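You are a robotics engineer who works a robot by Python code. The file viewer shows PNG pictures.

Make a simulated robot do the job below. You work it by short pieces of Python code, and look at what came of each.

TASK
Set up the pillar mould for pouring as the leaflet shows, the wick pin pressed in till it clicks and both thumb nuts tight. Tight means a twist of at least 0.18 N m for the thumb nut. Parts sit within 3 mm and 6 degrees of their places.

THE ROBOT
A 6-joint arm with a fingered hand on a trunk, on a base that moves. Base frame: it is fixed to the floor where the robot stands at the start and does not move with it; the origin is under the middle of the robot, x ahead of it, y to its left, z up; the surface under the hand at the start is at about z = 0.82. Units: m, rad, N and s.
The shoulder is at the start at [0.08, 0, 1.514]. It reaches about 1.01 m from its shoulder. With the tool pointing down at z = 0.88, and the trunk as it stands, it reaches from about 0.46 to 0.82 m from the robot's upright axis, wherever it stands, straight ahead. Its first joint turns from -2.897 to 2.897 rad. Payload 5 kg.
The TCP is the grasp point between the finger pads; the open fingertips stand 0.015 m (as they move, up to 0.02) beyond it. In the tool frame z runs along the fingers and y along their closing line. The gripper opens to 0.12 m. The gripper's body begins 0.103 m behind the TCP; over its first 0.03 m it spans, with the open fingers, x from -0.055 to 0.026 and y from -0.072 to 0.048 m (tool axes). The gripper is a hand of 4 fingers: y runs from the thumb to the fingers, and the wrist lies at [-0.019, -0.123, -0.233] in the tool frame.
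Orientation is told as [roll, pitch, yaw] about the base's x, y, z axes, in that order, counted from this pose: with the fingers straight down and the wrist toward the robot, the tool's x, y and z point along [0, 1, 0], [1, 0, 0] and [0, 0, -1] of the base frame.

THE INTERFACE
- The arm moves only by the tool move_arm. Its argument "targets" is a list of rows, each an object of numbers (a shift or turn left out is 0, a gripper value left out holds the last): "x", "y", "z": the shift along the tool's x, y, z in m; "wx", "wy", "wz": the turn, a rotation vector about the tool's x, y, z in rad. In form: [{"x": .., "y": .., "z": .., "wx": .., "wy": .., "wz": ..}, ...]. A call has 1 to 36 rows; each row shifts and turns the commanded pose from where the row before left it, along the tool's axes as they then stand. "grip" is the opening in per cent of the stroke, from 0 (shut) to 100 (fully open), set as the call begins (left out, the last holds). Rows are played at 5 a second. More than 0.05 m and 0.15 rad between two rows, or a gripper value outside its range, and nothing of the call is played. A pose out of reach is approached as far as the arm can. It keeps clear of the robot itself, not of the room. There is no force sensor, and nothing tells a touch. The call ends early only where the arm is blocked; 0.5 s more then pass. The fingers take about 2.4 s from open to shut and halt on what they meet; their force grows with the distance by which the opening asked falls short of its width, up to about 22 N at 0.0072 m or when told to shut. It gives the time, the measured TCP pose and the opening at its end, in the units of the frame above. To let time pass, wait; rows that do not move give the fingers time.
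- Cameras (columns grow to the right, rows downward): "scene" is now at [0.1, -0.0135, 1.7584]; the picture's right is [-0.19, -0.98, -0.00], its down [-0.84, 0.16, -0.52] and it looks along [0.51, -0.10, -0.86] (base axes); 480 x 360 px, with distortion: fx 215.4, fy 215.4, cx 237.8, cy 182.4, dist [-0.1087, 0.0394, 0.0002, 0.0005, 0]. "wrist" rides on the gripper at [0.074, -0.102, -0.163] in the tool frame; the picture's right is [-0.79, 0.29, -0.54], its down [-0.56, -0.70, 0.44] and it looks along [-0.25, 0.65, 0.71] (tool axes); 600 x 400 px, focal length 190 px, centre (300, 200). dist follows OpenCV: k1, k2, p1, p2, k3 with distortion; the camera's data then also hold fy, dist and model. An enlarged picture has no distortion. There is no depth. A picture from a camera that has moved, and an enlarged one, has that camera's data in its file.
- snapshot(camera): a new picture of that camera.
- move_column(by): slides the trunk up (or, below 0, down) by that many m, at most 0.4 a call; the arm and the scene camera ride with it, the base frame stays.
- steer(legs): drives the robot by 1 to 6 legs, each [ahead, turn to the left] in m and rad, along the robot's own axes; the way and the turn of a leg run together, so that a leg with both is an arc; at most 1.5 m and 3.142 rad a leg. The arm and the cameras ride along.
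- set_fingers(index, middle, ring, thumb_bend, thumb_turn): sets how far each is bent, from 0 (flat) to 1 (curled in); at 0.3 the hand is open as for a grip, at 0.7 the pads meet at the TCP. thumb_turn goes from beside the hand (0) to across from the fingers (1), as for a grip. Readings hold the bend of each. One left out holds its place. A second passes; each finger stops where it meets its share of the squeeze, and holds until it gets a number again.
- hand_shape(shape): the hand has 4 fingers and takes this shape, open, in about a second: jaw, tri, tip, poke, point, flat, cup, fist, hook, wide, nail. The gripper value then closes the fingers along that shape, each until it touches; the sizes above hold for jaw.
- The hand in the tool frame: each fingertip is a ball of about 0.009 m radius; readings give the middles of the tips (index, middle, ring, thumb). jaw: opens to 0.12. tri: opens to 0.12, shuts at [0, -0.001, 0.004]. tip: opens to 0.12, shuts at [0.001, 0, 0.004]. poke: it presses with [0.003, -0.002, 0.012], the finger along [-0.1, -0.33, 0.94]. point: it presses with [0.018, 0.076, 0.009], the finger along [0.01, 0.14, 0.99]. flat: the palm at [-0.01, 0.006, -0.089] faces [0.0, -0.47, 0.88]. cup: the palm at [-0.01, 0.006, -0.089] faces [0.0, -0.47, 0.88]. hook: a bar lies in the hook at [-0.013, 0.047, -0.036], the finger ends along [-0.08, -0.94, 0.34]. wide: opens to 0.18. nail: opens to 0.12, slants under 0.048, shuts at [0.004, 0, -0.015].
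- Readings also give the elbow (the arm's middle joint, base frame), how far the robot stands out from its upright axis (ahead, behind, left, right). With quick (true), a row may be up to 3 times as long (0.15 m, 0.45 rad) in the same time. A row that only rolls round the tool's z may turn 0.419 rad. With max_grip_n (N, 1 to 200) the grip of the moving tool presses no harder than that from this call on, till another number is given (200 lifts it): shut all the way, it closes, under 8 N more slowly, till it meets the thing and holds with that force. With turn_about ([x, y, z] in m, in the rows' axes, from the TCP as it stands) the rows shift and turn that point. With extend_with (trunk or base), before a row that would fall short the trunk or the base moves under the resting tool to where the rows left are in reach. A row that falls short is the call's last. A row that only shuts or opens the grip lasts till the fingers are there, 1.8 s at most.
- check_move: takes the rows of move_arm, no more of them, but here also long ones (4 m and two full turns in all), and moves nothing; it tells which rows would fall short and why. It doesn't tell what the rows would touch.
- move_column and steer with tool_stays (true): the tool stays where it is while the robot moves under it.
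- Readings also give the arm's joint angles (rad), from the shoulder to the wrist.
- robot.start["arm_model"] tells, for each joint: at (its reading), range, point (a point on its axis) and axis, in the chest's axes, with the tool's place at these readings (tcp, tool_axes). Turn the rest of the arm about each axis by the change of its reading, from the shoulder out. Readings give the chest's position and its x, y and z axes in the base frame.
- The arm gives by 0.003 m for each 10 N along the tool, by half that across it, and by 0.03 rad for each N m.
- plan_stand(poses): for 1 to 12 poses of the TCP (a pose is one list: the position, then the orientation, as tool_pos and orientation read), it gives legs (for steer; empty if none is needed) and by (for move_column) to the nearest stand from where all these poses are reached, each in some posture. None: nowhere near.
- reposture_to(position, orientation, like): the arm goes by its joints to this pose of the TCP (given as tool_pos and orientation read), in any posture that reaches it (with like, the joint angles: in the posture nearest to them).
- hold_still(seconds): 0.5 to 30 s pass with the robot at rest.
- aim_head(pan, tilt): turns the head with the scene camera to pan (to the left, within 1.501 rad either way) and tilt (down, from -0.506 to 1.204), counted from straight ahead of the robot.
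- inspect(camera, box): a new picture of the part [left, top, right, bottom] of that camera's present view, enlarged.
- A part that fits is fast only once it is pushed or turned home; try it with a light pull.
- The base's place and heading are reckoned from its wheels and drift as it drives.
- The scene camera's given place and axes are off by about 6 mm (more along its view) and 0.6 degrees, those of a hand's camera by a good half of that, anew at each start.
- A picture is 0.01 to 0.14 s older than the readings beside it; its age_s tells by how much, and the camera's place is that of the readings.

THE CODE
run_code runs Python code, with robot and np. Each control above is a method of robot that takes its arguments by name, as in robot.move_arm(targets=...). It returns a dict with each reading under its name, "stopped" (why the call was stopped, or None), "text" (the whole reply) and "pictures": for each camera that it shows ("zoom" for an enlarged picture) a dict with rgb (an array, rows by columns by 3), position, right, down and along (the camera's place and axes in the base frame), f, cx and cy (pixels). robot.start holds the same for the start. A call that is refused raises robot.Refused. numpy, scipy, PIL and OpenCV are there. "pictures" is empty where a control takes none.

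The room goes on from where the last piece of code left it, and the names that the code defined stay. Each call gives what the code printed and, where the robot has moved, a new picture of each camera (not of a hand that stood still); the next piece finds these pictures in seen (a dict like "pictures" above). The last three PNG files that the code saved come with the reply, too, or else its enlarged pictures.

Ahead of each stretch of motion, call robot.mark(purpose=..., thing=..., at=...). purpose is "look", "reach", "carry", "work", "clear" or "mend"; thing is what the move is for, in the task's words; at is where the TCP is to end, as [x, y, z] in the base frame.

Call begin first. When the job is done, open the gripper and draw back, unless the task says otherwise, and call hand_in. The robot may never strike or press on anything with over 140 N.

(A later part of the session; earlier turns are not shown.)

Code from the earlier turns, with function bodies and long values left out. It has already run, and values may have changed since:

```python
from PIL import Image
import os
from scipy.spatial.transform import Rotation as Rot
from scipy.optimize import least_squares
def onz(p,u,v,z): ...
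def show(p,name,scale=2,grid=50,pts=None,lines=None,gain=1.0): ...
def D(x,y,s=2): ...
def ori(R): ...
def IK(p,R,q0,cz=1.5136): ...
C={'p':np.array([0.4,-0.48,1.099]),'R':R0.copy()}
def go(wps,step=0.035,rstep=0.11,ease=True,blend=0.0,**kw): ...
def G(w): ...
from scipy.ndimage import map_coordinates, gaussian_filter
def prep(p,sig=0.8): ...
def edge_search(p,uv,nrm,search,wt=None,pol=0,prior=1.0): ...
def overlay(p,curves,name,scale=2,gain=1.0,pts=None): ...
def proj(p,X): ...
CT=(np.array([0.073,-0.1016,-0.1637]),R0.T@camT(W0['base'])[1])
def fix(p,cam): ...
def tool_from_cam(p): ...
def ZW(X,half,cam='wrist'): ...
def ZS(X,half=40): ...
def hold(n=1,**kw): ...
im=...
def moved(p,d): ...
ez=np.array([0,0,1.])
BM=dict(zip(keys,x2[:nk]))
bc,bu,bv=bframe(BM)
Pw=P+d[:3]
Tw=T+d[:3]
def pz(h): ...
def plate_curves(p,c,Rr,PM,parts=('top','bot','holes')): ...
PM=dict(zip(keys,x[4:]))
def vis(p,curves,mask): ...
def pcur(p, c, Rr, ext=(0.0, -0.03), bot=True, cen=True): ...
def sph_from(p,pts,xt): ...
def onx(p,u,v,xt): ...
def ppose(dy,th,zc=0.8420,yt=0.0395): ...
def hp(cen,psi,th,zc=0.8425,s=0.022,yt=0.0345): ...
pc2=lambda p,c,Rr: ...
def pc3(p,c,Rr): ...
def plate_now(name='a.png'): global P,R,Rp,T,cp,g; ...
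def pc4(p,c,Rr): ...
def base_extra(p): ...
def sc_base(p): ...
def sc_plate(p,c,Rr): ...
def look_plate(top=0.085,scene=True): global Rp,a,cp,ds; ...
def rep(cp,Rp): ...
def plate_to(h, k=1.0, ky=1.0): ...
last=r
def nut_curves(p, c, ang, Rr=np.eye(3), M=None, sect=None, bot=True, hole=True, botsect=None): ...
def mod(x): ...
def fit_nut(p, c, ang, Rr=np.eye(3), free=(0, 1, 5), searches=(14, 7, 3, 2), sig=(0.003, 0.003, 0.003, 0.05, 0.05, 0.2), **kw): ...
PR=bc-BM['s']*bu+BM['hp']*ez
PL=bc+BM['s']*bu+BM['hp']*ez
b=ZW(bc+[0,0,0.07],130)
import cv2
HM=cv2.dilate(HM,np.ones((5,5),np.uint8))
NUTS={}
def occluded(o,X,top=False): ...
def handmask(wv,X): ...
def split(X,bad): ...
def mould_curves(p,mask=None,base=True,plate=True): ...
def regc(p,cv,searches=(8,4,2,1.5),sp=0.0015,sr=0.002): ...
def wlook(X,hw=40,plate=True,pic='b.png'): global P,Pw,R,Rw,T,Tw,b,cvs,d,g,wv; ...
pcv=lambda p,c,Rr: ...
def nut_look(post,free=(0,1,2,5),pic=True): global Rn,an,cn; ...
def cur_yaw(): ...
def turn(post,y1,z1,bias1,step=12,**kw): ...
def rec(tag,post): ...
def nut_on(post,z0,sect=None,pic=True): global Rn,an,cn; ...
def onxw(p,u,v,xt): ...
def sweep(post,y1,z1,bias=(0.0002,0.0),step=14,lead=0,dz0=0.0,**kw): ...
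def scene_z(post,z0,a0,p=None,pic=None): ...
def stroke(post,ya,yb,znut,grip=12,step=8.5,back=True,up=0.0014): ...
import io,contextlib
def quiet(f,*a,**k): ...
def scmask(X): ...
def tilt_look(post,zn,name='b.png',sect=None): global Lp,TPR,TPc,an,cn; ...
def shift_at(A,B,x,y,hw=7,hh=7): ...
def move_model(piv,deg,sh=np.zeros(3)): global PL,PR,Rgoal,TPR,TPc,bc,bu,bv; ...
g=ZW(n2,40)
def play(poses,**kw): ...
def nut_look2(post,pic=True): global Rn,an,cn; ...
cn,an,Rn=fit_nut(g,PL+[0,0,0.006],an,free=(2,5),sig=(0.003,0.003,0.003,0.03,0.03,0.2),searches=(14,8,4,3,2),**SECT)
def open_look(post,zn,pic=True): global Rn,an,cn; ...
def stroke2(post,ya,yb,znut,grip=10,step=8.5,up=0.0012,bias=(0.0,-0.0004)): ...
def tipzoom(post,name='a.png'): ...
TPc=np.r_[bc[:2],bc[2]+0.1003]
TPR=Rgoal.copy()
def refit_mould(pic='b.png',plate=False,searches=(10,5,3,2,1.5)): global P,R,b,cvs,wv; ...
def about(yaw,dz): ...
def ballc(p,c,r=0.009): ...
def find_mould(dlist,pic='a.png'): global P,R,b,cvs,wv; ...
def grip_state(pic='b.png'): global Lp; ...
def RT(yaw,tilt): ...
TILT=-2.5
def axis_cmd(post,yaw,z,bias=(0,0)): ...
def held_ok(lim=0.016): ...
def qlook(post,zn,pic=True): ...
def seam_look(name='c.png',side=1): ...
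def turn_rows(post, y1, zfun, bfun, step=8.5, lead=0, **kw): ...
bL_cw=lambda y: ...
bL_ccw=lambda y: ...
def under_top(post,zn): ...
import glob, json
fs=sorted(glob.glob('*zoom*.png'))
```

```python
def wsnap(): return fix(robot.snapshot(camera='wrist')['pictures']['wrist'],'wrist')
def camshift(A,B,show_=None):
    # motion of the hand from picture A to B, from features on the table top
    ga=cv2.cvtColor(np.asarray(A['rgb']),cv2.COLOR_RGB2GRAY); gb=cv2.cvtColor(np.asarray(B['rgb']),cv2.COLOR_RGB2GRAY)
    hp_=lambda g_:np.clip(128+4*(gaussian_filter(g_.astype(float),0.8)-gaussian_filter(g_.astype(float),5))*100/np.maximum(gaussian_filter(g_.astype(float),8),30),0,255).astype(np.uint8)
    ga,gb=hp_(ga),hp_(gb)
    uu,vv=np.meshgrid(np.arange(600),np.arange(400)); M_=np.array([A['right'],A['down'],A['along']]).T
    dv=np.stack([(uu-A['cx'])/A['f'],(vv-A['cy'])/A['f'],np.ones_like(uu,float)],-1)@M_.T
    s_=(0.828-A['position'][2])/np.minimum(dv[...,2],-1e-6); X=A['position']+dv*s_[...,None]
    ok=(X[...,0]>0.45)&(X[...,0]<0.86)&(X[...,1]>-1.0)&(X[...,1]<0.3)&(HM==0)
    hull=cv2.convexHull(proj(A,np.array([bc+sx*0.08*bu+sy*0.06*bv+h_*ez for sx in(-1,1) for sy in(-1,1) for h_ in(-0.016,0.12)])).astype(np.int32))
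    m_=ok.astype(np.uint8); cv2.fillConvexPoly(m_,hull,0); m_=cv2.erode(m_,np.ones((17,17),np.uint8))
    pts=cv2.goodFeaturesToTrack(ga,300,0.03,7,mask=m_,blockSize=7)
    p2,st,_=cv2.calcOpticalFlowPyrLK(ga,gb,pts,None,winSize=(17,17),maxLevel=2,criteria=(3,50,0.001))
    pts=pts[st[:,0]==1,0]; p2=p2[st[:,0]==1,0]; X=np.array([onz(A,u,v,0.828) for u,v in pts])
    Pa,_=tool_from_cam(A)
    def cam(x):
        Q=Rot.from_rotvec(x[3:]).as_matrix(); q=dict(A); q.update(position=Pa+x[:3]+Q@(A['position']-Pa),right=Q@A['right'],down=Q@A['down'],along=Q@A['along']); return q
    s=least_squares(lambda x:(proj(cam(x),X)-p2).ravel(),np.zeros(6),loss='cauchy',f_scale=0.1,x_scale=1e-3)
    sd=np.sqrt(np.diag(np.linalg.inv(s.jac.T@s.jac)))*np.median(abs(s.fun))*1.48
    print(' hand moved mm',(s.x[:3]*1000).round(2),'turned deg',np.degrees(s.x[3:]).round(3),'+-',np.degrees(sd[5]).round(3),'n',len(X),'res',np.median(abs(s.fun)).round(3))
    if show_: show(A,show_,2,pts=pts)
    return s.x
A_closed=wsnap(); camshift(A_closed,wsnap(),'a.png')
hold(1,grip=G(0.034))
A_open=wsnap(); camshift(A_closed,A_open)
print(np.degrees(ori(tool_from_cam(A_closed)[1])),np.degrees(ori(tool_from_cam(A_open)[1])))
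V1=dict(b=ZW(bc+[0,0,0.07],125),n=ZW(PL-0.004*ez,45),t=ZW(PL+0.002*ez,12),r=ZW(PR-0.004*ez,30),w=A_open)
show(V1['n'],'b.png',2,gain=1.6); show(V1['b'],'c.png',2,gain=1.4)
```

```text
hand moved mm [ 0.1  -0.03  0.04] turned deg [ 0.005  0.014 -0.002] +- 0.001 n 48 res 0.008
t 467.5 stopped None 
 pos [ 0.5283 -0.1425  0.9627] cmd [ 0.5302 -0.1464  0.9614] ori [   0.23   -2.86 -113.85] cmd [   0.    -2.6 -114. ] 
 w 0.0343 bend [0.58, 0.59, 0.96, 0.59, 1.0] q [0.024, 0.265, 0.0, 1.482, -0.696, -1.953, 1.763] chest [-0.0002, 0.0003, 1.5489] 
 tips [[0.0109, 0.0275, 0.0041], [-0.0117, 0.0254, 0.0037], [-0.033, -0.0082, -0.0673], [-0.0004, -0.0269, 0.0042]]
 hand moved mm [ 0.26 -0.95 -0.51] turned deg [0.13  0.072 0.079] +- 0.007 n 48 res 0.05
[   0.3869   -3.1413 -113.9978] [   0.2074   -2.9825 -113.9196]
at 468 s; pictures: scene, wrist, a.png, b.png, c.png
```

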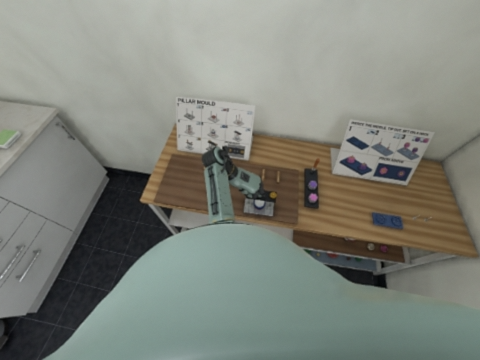

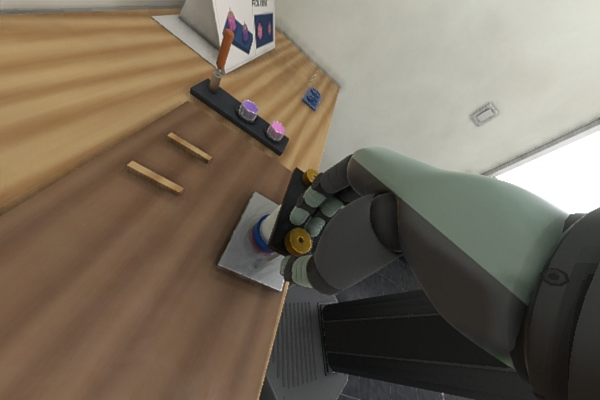

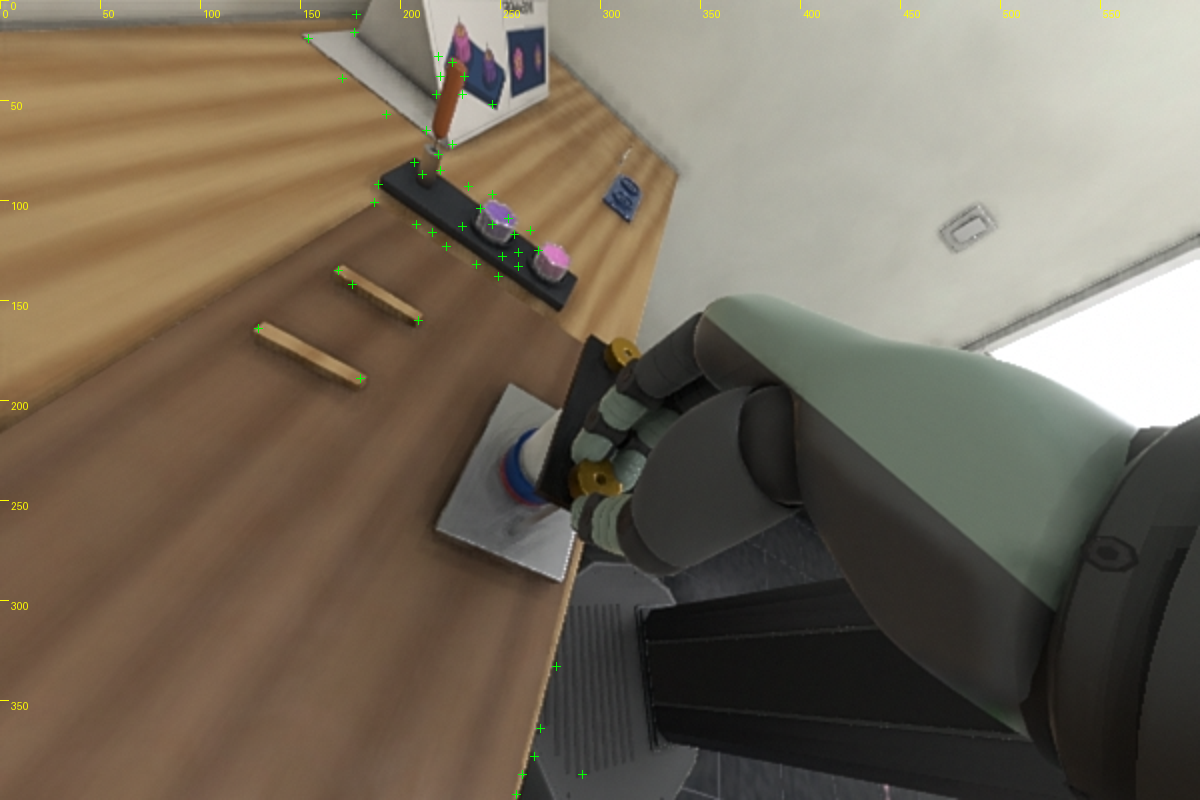

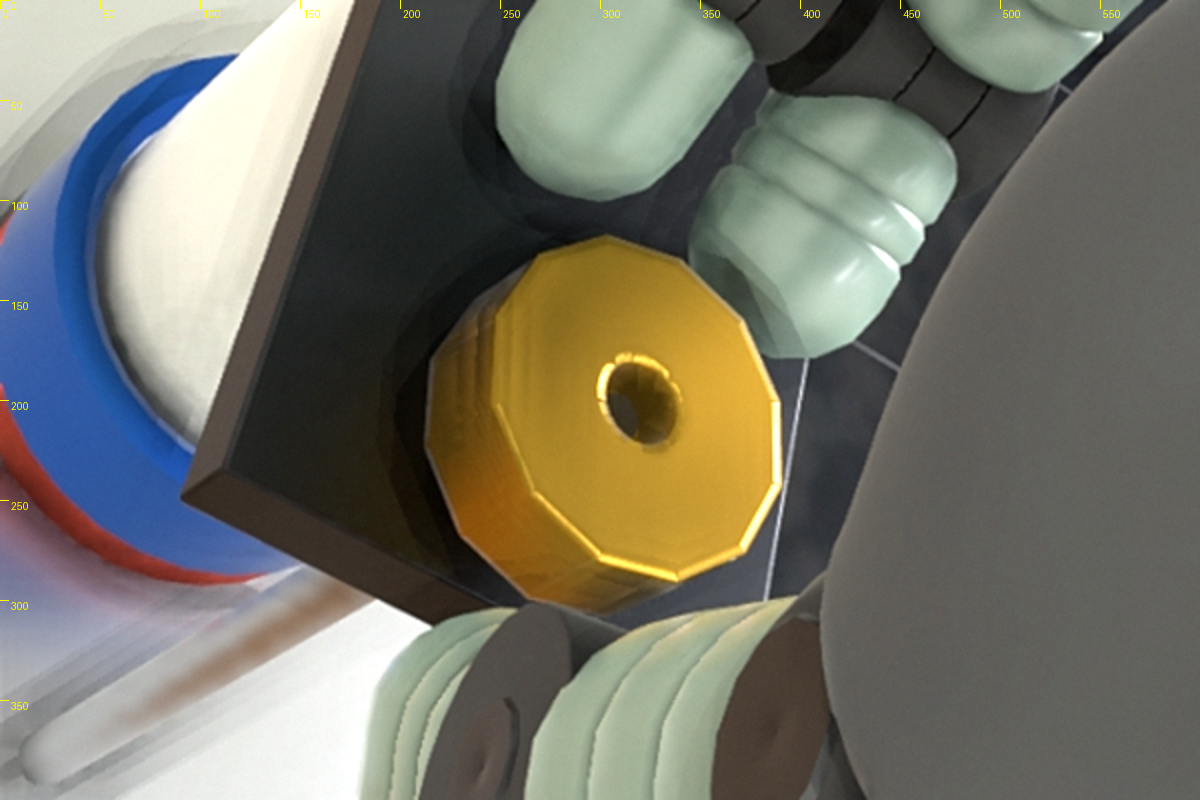

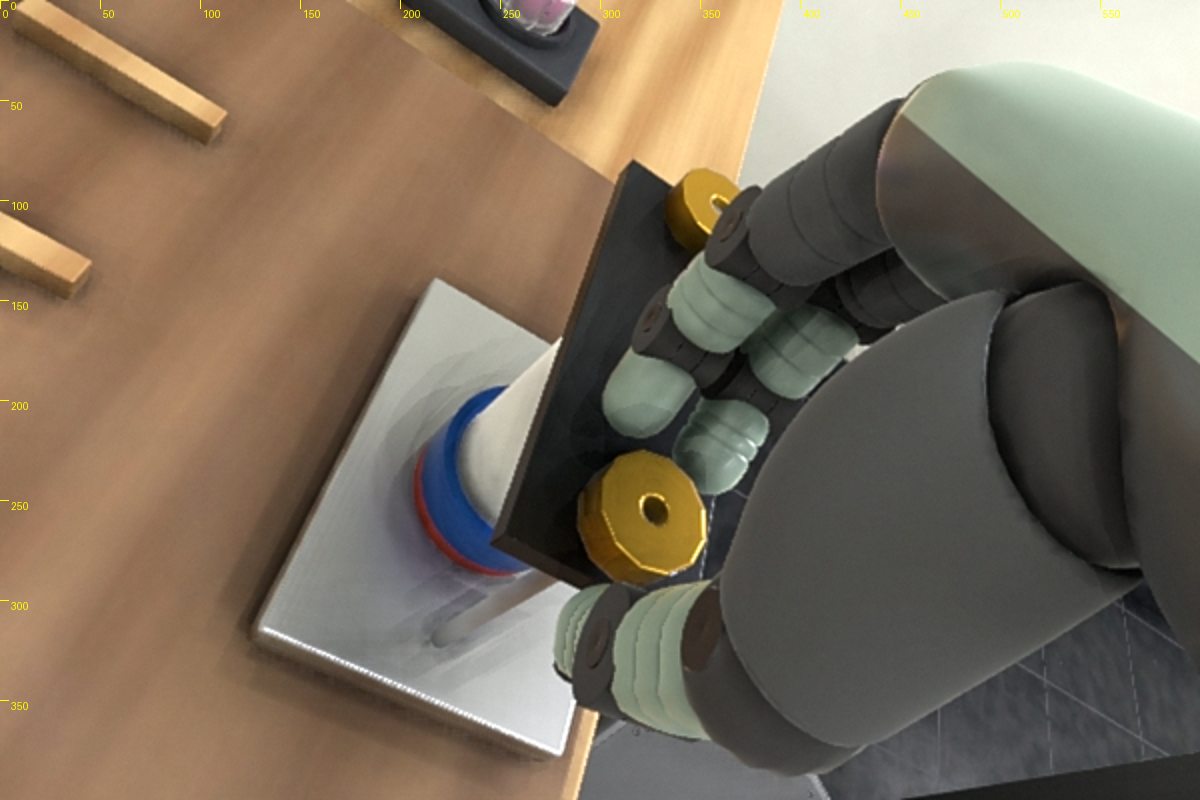

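```python
def vcam(p,Rr):
    M_=Rr@CT[1]; c_=p+Rr@CT[0]
    q=dict(position=c_,right=M_[:,0],down=M_[:,1],along=M_[:,2],f=190.,cx=300.,cy=200.)
    return fix(q,'wrist')
kp={'L+':TPc+PM['a']*bu+PM['b']*bv,'L-':TPc+PM['a']*bu-PM['b']*bv,'R+':TPc-PM['a']*bu+PM['b']*bv,'R-':TPc-PM['a']*bu-PM['b']*bv,'nutR':PR+0.002*ez,'nutR2':PR+0.002*ez-0.013*bv,'mid+':TPc+PM['b']*bv,'pin':bc+0.117*ez}
print(bu,bv)
for yw_ in (-60,-30,-14,0,15,30,45,60,75,86):
    q=vcam(*axis_cmd(PL,yw_,0.964)); m_=handmask(q,np.array(list(kp.values())))
    print(yw_,[k for k,h_ in zip(kp,m_) if not h_])
show(V1['t'],'a.png',2,gain=1.6); show(V1['r'],'b.png',2,gain=1.8)
```

```text
[0.3066 0.9518 0.    ] [ 0.9518 -0.3066  0.    ]
-60 ['L+']
-30 ['R-']
-14 ['L-', 'R-', 'nutR', 'nutR2']
0 ['L-', 'R+', 'R-', 'nutR', 'nutR2']
15 ['L-', 'R+', 'R-', 'nutR', 'nutR2']
30 ['L-', 'R+', 'R-', 'nutR', 'nutR2']
45 ['L-', 'R+', 'R-', 'nutR', 'nutR2']
60 ['L-', 'R+', 'R-', 'nutR', 'nutR2', 'mid+']
75 ['L-', 'R+', 'R-', 'nutR', 'nutR2', 'mid+']
86 ['R+', 'R-', 'nutR', 'nutR2', 'mid+']
at 468 s; pictures: a.png, b.png
```

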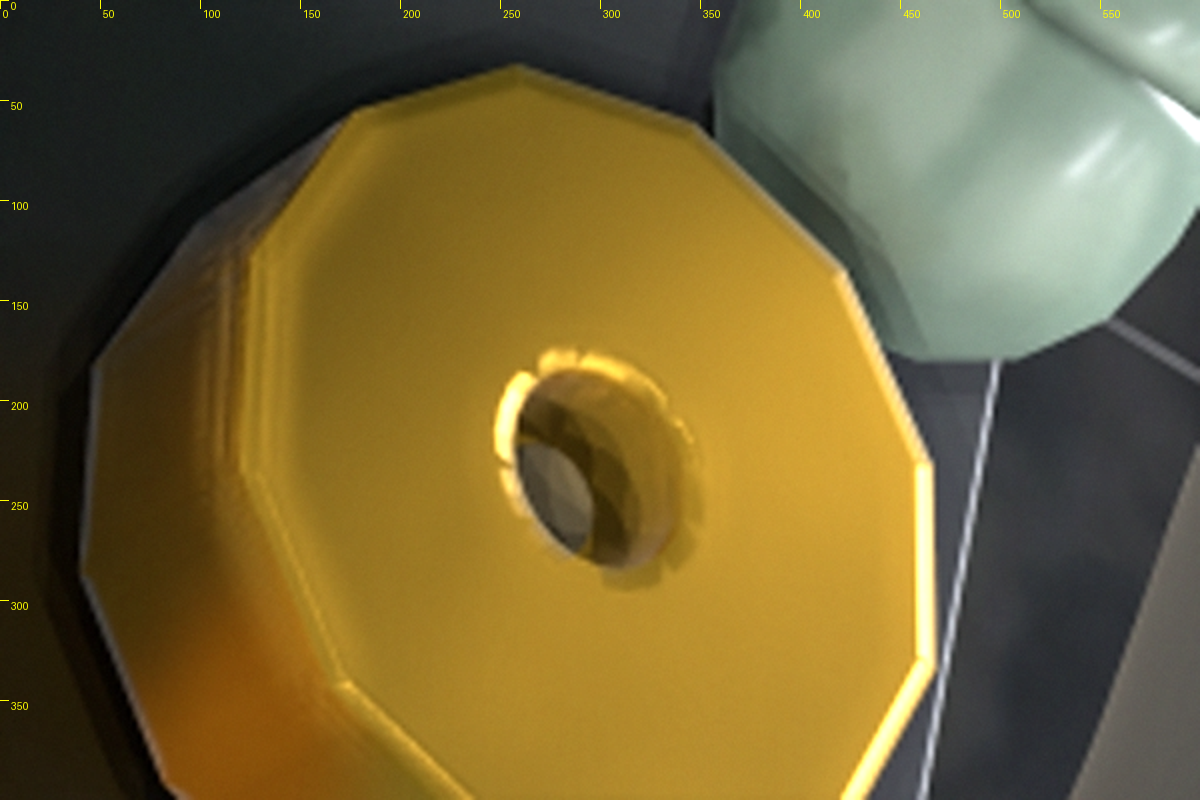

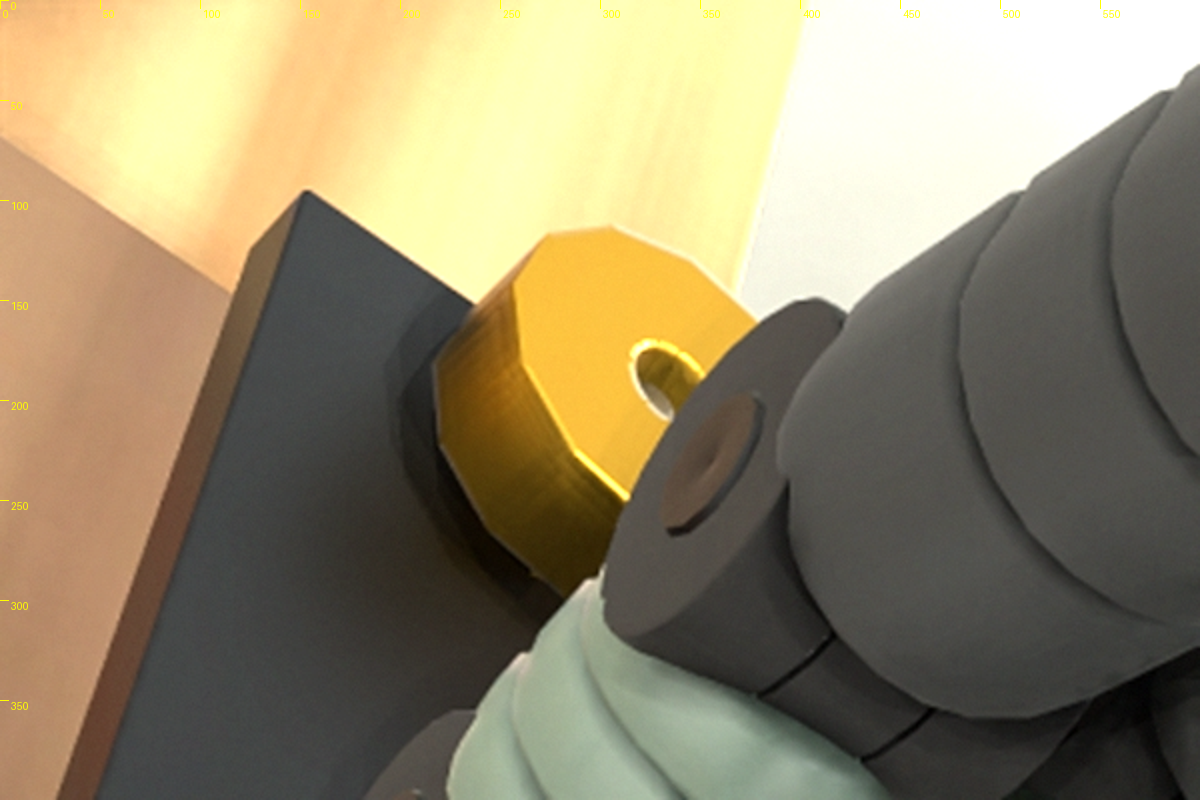

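```python
turn_rows(PL,48,lambda y:0.9640,bL_ccw)
A2_=wsnap()
V2=dict(b=ZW(bc+[0,0,0.07],125),n=ZW(PL-0.004*ez,45),t=ZW(PL+0.002*ez,12),r=ZW(PR-0.004*ez,55),w=A2_)
show(V2['n'],'a.png',2,gain=1.6); show(V2['r'],'b.png',2,gain=1.4); show(V2['b'],'c.png',2,gain=1.4)
zn=open_look(PL,0.0034,pic=False)
```

```text
t 472.0 stopped None 
 pos [ 0.528  -0.1457  0.9669] cmd [ 0.5281 -0.1479  0.964 ] ori [-0.29 -2.18 48.19] cmd [ 0.  -2.6 48. ] 
 w 0.0345 bend [0.59, 0.59, 0.95, 0.59, 1.0] q [0.602, 0.183, 0.0, 1.611, 0.681, -1.66, -1.333] chest [0.0005, -0.0002, 1.5494] 
 tips [[0.0106, 0.026, 0.0033], [-0.0117, 0.0254, 0.0037], [-0.033, -0.0077, -0.0656], [-0.0004, -0.0269, 0.0042]]
t 472.0 nut over tip 3.24 side [-0.1   0.43] angle 8.2 in hand 4.6 in tool [-0.3  1.5  0.8] Pw-cmd [-1.   0.9  1.2] reg [ 0.9 -1.4  0.4 -5.1 -2.3  9.1]
at 472 s; pictures: scene, wrist, a.png, b.png, c.png
```

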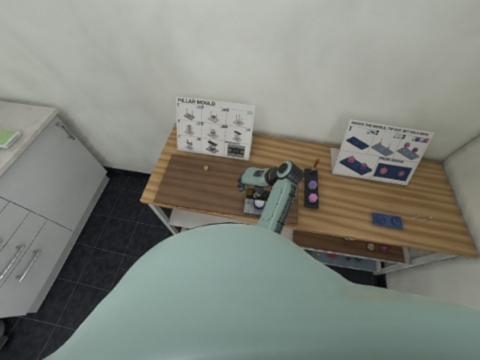

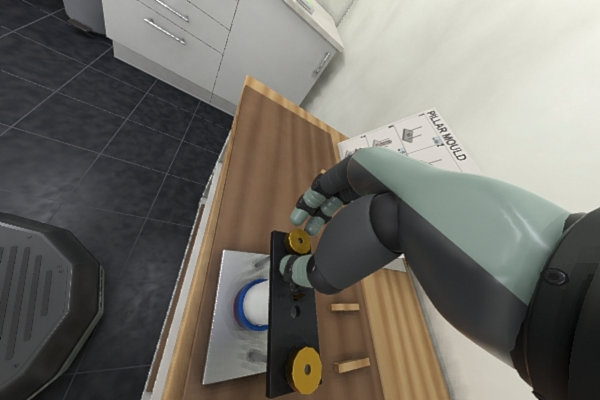

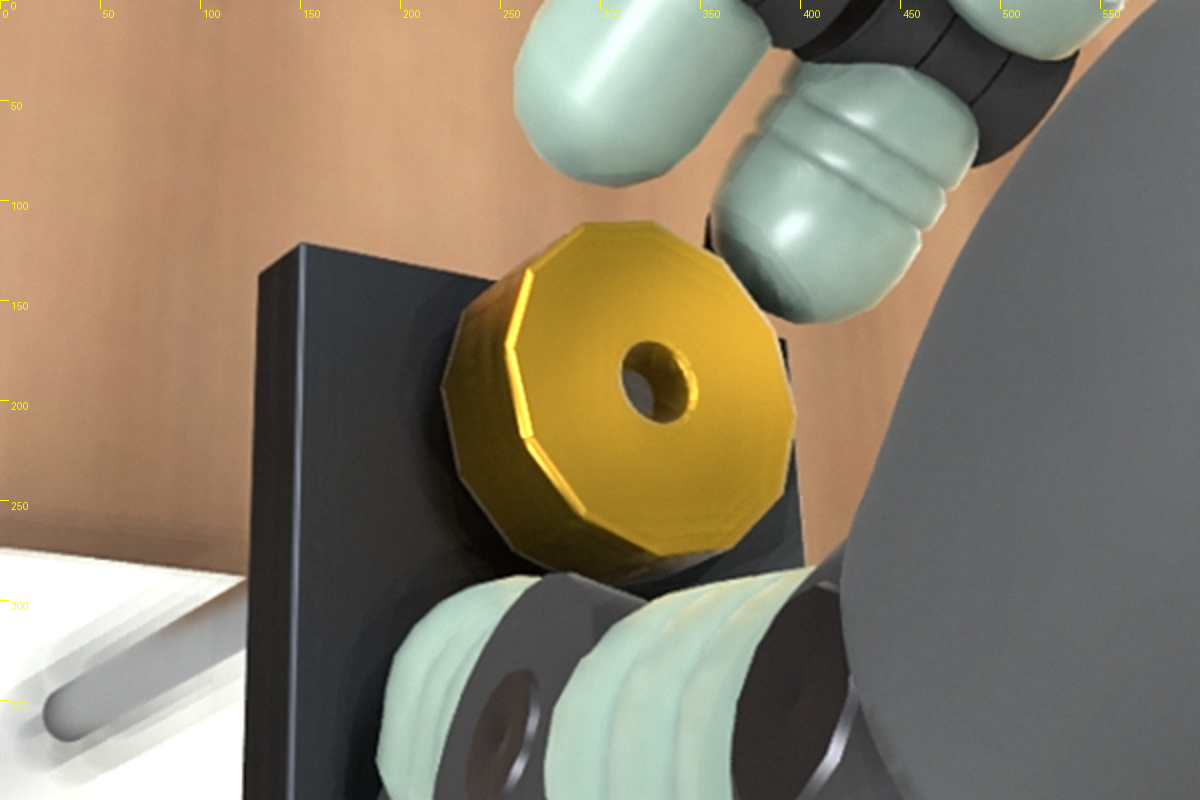

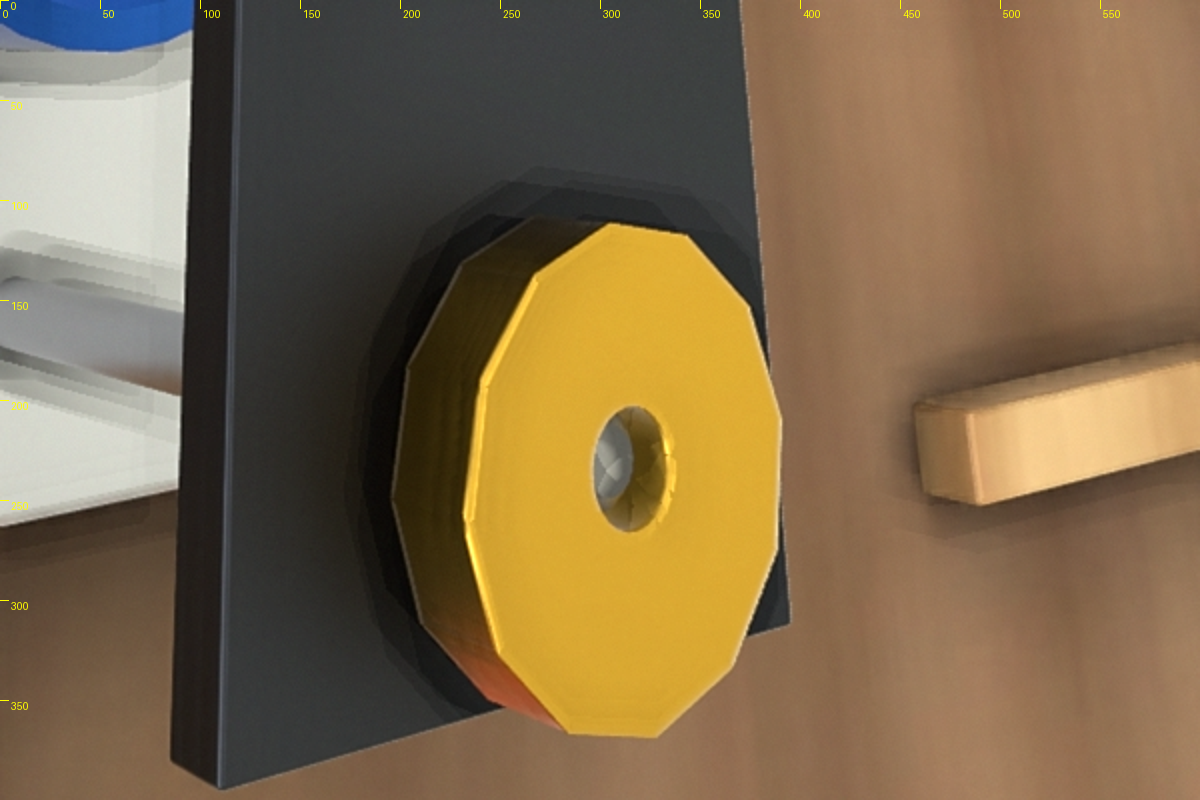

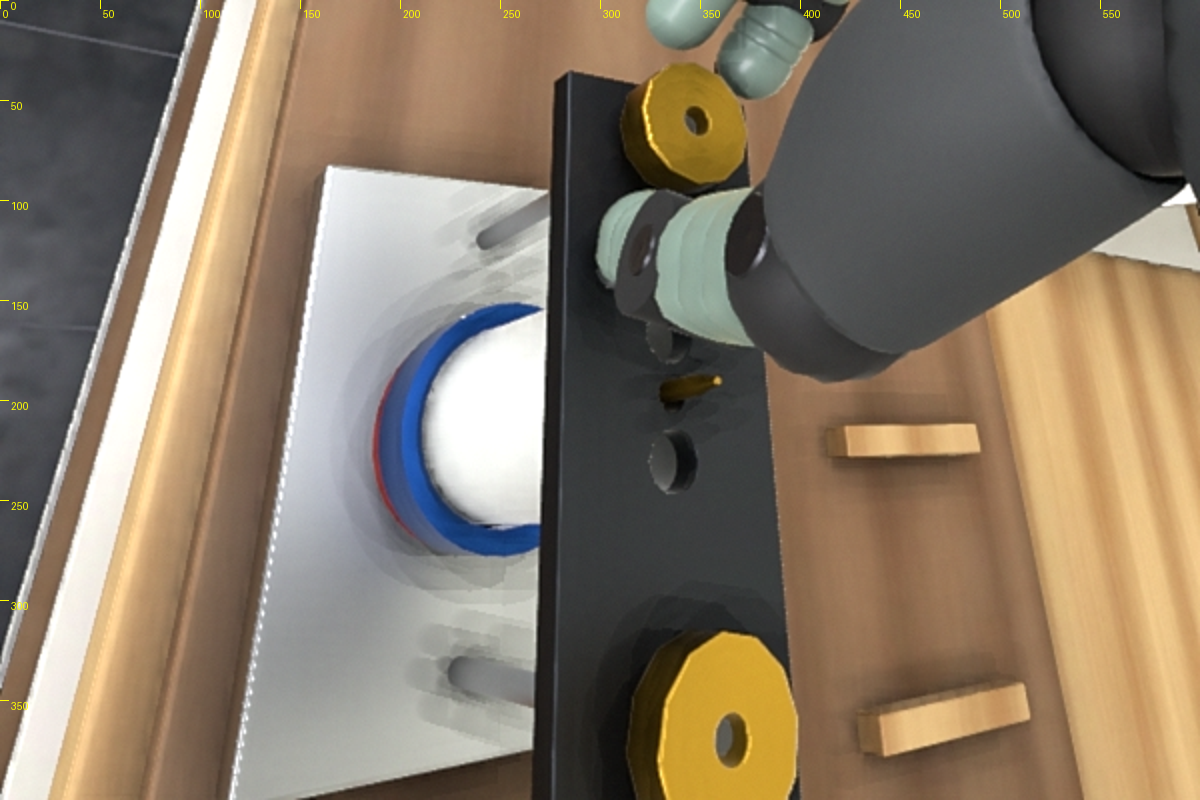

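```python
obs=[]  # (view, pic key, name, px)
obs+=[(0,'n','L+',(222,468)),(0,'r','R+',(307,190)),(1,'n','L-',(303,242)),(1,'n','L+',(786,338)),(1,'r','R-',(221,789)),(1,'r','R+',(790,623))]
obs+=[(0,'n','L+b',(182,496)),(0,'r','R+b',(252,247)),(1,'n','L-b',(259,275)),(1,'r','R-b',(171,761))]
obs+=[(0,'b','BR+',(436,279)),(0,'b','BL+',(260,629)),(0,'b','BL-',(560,753)),(1,'b','BL-',(328,167))]
nutpts={(0,'n','L'):[(608,236),(686,260),(744,320),(780,402),(782,484),(745,555),(678,581),(600,558),(535,493),(495,405),(497,320),(538,256)],
(0,'r','R'):[(612,226),(548,235),(517,281),(522,365),(575,453),(692,261)],
(1,'n','L'):[(581,223),(653,221),(720,257),(772,327),(795,414),(782,494),(729,549),(658,555),(583,513),(527,437),(508,347),(527,270)],
(1,'r','R'):[(611,223),(687,235),(750,307),(781,420),(778,550),(734,666),(657,737),(568,733),(497,650),(466,521),(482,377),(535,275)]}
VV=[V1,V2]
# base edges per view, measured once
def base_obs(V):
    p_=V['b']; cv_=mould_curves(p_,lambda X:handmask(V['w'],X),plate=False); d_=quiet(regc,p_,cv_,(8,4,2,1.5),0.003,0.006); q_=moved(p_,d_); prep(p_); q_=dict(p_,**{k:q_[k] for k in('position','right','down','along')}); out=[]
    for X in cv_:
        uv=proj(q_,X); t_=np.gradient(uv,axis=0); nn=np.stack([t_[:,1],-t_[:,0]],-1)/np.linalg.norm(t_,axis=1)[:,None]
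        e_=edge_search(q_,uv,nn,2.0); out.append((X,e_[0],nn))
    return d_,out
BO=[base_obs(V) for V in VV]; print([o[0]*1000 for o in BO])
def nut_ang0(k):
    v_,pk,nm=k; p_=moved(VV[v_][pk],BO[v_][0]); c_=(PL+0.0033*ez) if nm=='L' else (PR+0.0017*ez)
    a_=np.array([np.arctan2(*(onz(p_,*D(*uv),c_[2])-c_)[[1,0]]) for uv in nutpts[k]]); a0=np.angle(np.exp(12j*a_).mean())/12
    return a0+np.round((a_-a0)/(np.pi/6))*np.pi/6
NA={k:nut_ang0(k) for k in nutpts}
def resid(x,verbose=False):
    cams=[x[0:6],x[6:12]]; c_=TPc+x[12:15]; Rp_=Rot.from_rotvec(x[15:18]).as_matrix()@TPR; a_,b_,t_=PM['a']+x[18],PM['b']+x[19],PM['t']+x[20]
    N={'L':PL+x[21:24],'R':PR+x[24:27]}; Rn_=0.014+x[27]; out=[]
    for v_,pk,nm,uv in obs:
        p_=moved(VV[v_][pk],cams[v_])
        if nm[0]=='B': X=bc+(1 if nm[1]=='L' else -1)*BM['a']*bu+(1 if nm[2]=='+' else -1)*BM['b']*bv; w_=0.7
        else: X=c_+(1 if nm[0]=='L' else -1)*a_*Rp_[:,0]+(1 if nm[1]=='+' else -1)*b_*np.sign(Rp_[:,1]@bv)*Rp_[:,1]-(t_*Rp_[:,2] if nm[-1]=='b' else 0); w_=1
        out+=list(w_*(proj(p_,X[None])[0]-D(*uv)))
    for i,k in enumerate(nutpts):
        p_=moved(VV[k[0]][k[1]],cams[k[0]]); an_=NA[k]+x[28+i]; X=N[k[2]]+Rn_*np.stack([np.cos(an_),np.sin(an_),0*an_],-1)
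        out+=list((proj(p_,X)-np.array([D(*uv) for uv in nutpts[k]])).ravel()*0.8)
    for v_ in (0,1):
        p_=moved(VV[v_]['b'],cams[v_])
        for X,uv,nn in BO[v_][1]: out+=list(0.7*((proj(p_,X)-uv)*nn).sum(1))
    out+=list(x[:12]/np.array([0.004]*3+[0.01]*3+[0.004]*3+[0.01]*3)*0.5)+list(x[[21,22,24,25]]/0.0003*0.5)
    return np.array(out)
x0=np.zeros(32); x0[:6]=BO[0][0]; x0[6:12]=BO[1][0]; x0[23]=0.0033; x0[26]=0.0017
s_=least_squares(resid,x0,loss='soft_l1',f_scale=0.6,x_scale=1e-3); x=s_.x
cov=np.linalg.inv(s_.jac.T@s_.jac)*0.5**2
def report(x):
    c_=TPc+x[12:15]; Rp_=Rot.from_rotvec(x[15:18]).as_matrix()@TPR
    zL=(c_+PM['s']*Rp_[:,0])[2]; zR=(c_-PM['s']*Rp_[:,0])[2]
    return np.array([zL-bc[2],zR-bc[2],x[23],x[26],PL[2]+x[23]-zL,PR[2]+x[26]-zR,zL-zR,np.degrees(Rp_[2,1])/1000])*1000
J=np.array([(report(x+1e-6*np.eye(32)[i])-report(x))/1e-6 for i in range(32)]).T
print('plate L,R | nut over tip L,R | nut top over plate L,R | L end up | across',report(x).round(2),'\n sd',np.sqrt(np.diag(J@cov@J.T)).round(2))
print('rms',np.sqrt((s_.fun**2).mean()),'pts res',s_.fun[:28].round(1)); print((x*1000).round(2))
```

```text
[array([-1.6798,  1.1476, -0.0291, -0.7477,  7.9022, 13.4976]), array([ 2.0618, -3.0818,  1.3745, -1.2862,  2.0799, 14.8931])]
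plate L,R | nut over tip L,R | nut top over plate L,R | L end up | across [100.94 100.3    3.24   2.55  15.21  15.16   0.64   0.01] 
 sd [0.33 0.32 0.34 0.29 0.13 0.14 0.2  0.28]
rms 0.501952710987851 pts res [ 1.1 -0.2 -0.2 -0.2 -0.6  0.3  0.1  1.  -0.4 -0.   0.4  0.1 -0.7  1.   0.2  0.6  0.8 -0.8  0.4  0.  -0.7 -1.2 -1.3 -0.2 -0.2  1.2 -0.3 -1.2]
[-2.2   0.81  1.21  1.66  5.46 14.29  1.23 -3.45  1.03 -0.57 -1.   15.97  0.52 -0.95  0.32  5.9  -1.76 -5.87  0.03 -0.04  0.1   0.18  0.08  3.24
 -0.04 -0.13  2.55 -0.11  1.31 29.91  2.4   1.78]
at 472 s; pictures: none, as the robot has not moved
```

```python
move_model(PL.copy(),-0.75); TPc=TPc+np.array([0,0,0.0003]); NUTS['L']=PL+0.0033*ez; NUTS['R']=PR+0.0023*ez
def nut_state(post,zn,ref=None,pic=True,guess=None):
    # nut angle, sinking of the pads and the wrist's lag behind its command
    global an,cn
    quiet(wlook,post,45,pic=None); best=None
    for a0 in (np.radians([0,10,20]) if guess is None else [np.radians(guess)]):
        c_,a_,_=quiet(fit_nut,g,post+[0,0,zn],a0,free=(0,1,5),sig=(0.002,0.002,0.003,0.03,0.03,0.2),searches=(14,8,4,2),sect=[(-69,21)],botsect=[(-69,-9)])
        sc=np.mean(np.concatenate([np.linalg.norm(edge_search(g,uv,nn,3.0)[0]-uv,axis=1) for X in fit_nut.cv for uv in [proj(g,X)] for t_ in [np.gradient(uv,axis=0)] for nn in [np.stack([t_[:,1],-t_[:,0]],-1)/np.linalg.norm(t_,axis=1)[:,None]]]))
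        if best is None or sc<best[0]: best=(sc,c_,a_,fit_nut.cv)
    _,cn,an,cv=best; A_=wsnap(); yr=np.degrees(ori(tool_from_cam(A_)[1]))[2]
    rel=(np.degrees(an)-np.degrees(BM['yaw']))%30
    print(' t',last['t'],'cmd yaw %.1f'%cur_yaw(),'lag %.2f'%((yr-cur_yaw()+180)%360-180),'reg lag %.2f'%((np.degrees(ori(Rw))[2]-cur_yaw()+180)%360-180),'nut on base %.1f'%rel,'in hand %.1f'%((np.degrees(an)-np.degrees(ori(Rw))[2])%30-15),'w',last['width'],'radial',(np.linalg.norm((Tw-post)[[0,1,3],:2],axis=1)*1000).round(1),'under',((post[2]+zn-Tw[[0,1,3],2])*1000).round(1),'thumb x',last['fingertips'][3][0],'Pw-cmd',((Pw-C['p'])*1000).round(1),'nut in tool',((cn-Pw)@Rw*1000).round(1))
    if ref is not None: camshift(ref,A_)
    if pic: overlay(g,cv,pic if isinstance(pic,str) else 'a.png',gain=1.5)
    return A_
def quietplay(f,*a,**k):
    with contextlib.redirect_stdout(io.StringIO()): return f(*a,**k)
robot.mark(purpose='work',thing='left thumb nut (tighten)',at=[float(C['p'][0]),float(C['p'][1]),0.9635])
quietplay(play,[(C['p']+[0.0005,-0.0003,-0.0022],C['R'])])
A0_=nut_state(PL,0.0033,pic='a.png')
assert (PL[2]+0.0033-(Pw+Rw@np.array([0,-0.0205,0.0032]))[2])>0.0038
quietplay(hold,1,grip=G(0.010),max_grip_n=200)
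A1_=nut_state(PL,0.0033,A0_,pic='b.png')
```

```text
t 472.6 cmd yaw 48.0 lag -0.02 reg lag 0.15 nut on base 24.7 in hand 3.0 w 0.0349 radial [26.8 26.8 28.2] under [1.9 2.2 4.6] thumb x -0.0004 Pw-cmd [-1.1  0.6  3.2] nut in tool [0.7 1.6 0.6]
Traceback (most recent call last):
  File "code200", line 21, in <module>
    assert (PL[2]+0.0033-(Pw+Rw@np.array([0,-0.0205,0.0032]))[2])>0.0038
           ^^^^^^^^^^^^^^^^^^^^^^^^^^^^^^^^^^^^^^^^^^^^^^^^^^^^^^^^^^^^^
AssertionError
at 473 s; pictures: scene, wrist, a.png
```

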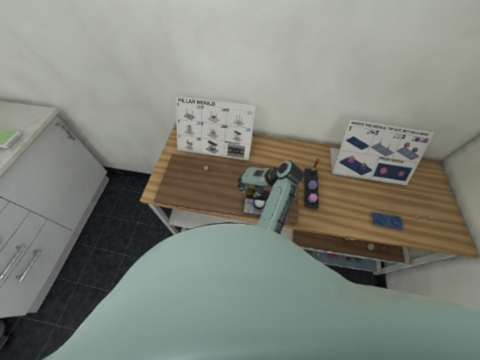

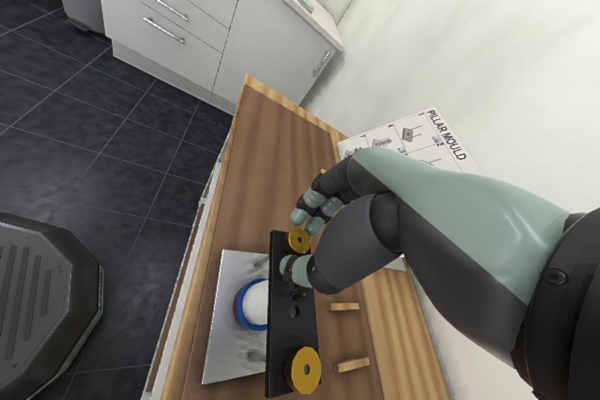

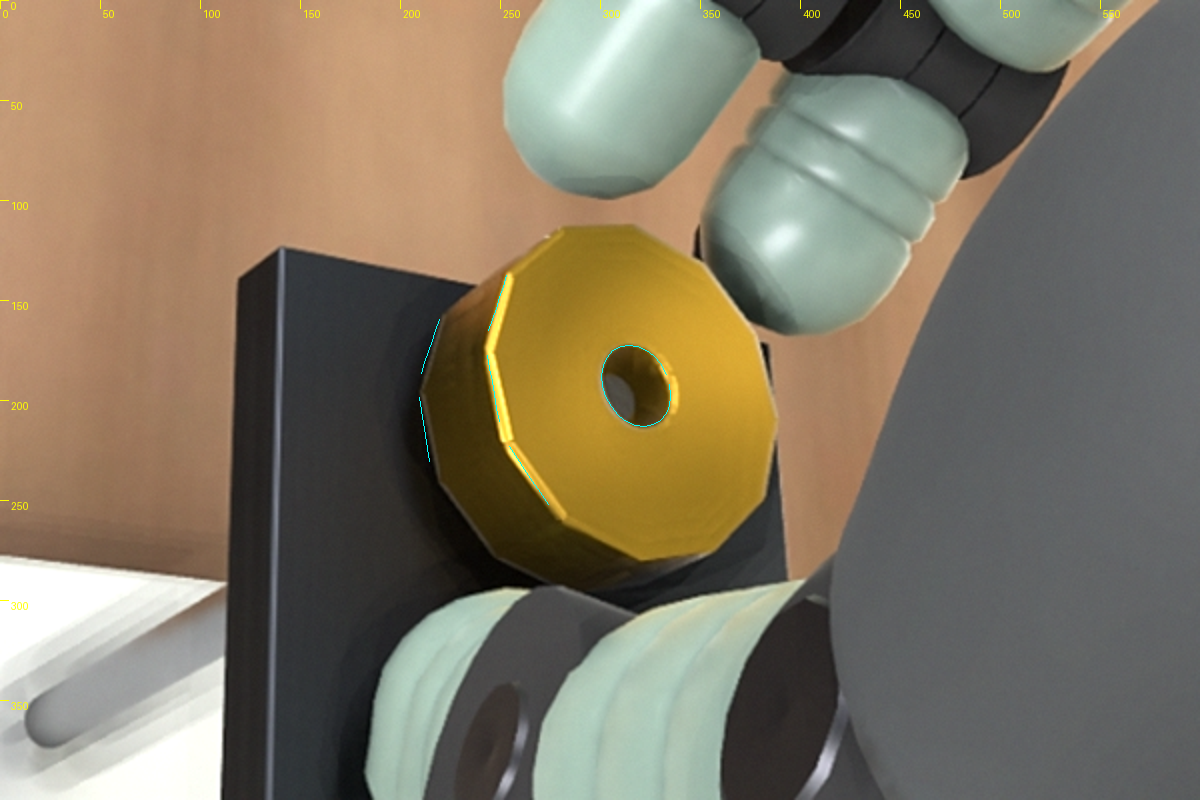

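```python
aR=(np.degrees(NA[(1,'r','R')][0]+x[31])); print('R corner',aR%30,'flat faces thumb at yaw',(aR-15)%30+60)
q=np.array(last['joint angles'])
for yw_,z_ in ((60,0.99),(66,0.99),(72,0.985),(76,0.975),(80,0.963),(84,0.963)):
    s2_=IK(*axis_cmd(PR,yw_,z_),q,1.549); print(yw_,z_,s2_[0].round(3),round(s2_[1],4))
```

```text
R corner 14.812654089147244 flat faces thumb at yaw 89.81265408914724
60 0.99 [ 0.794  0.362  0.     1.425  0.709 -1.909 -1.639] 0.0
66 0.99 [ 0.782  0.396  0.     1.373  0.698 -1.953 -1.726] 0.0
72 0.985 [ 0.768  0.427  0.     1.308  0.676 -1.984 -1.823] 0.0
76 0.975 [ 0.758  0.448  0.     1.245  0.653 -1.988 -1.902] 0.0
80 0.963 [ 0.747  0.47   0.     1.175  0.625 -1.984 -1.986] 0.0
84 0.963 [ 0.736  0.491  0.     1.14   0.604 -2.006 -2.046] 0.0
at 473 s; pictures: none, as the robot has not moved
```

```python
bR=(-0.0003,0.0006)
tgt=axis_cmd(PR,78,0.9632,bias=bR)
robot.mark(purpose='reach',thing='right thumb nut',at=[float(v) for v in tgt[0]])
p_=C['p'].copy()
go([(np.r_[p_[:2],0.991],RT(50,TILT)),(np.r_[tgt[0][:2],0.991],RT(66,TILT)),(tgt[0]+0.010*ez,RT(75,TILT)),tgt],step=0.016,rstep=0.09,blend=0.006,grip=G(0.038))
A0_=nut_state(PR,0.0023,pic='a.png'); tz=tipzoom(PR,'b.png'); overlay(b,cvs,'c.png',gain=1.4)
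```

```text
t 475.6 stopped None 
 pos [ 0.4947 -0.2446  0.964 ] cmd [ 0.4956 -0.2466  0.9632] ori [ 0.06 -2.58 77.98] cmd [ 0.  -2.6 78. ] 
 w 0.0368 bend [0.57, 0.58, 0.95, 0.58, 1.0] q [0.75, 0.454, 0.0, 1.204, 0.637, -1.974, -1.95] chest [0.0006, -0.0001, 1.5492] 
 tips [[0.0111, 0.0282, 0.0041], [-0.0101, 0.0282, 0.006], [-0.033, -0.0077, -0.0656], [-0.0003, -0.029, 0.0033]]
 t 475.6 cmd yaw 78.0 lag -0.02 reg lag -0.03 nut on base 3.5 in hand 11.9 w 0.0368 radial [29.  28.7 30.4] under [1.3 3.2 2.9] thumb x -0.0003 Pw-cmd [-0.5  0.6  2. ] nut in tool [-0.5  2.3  1.7]
at 476 s; pictures: scene, wrist, a.png, b.png, c.png
```

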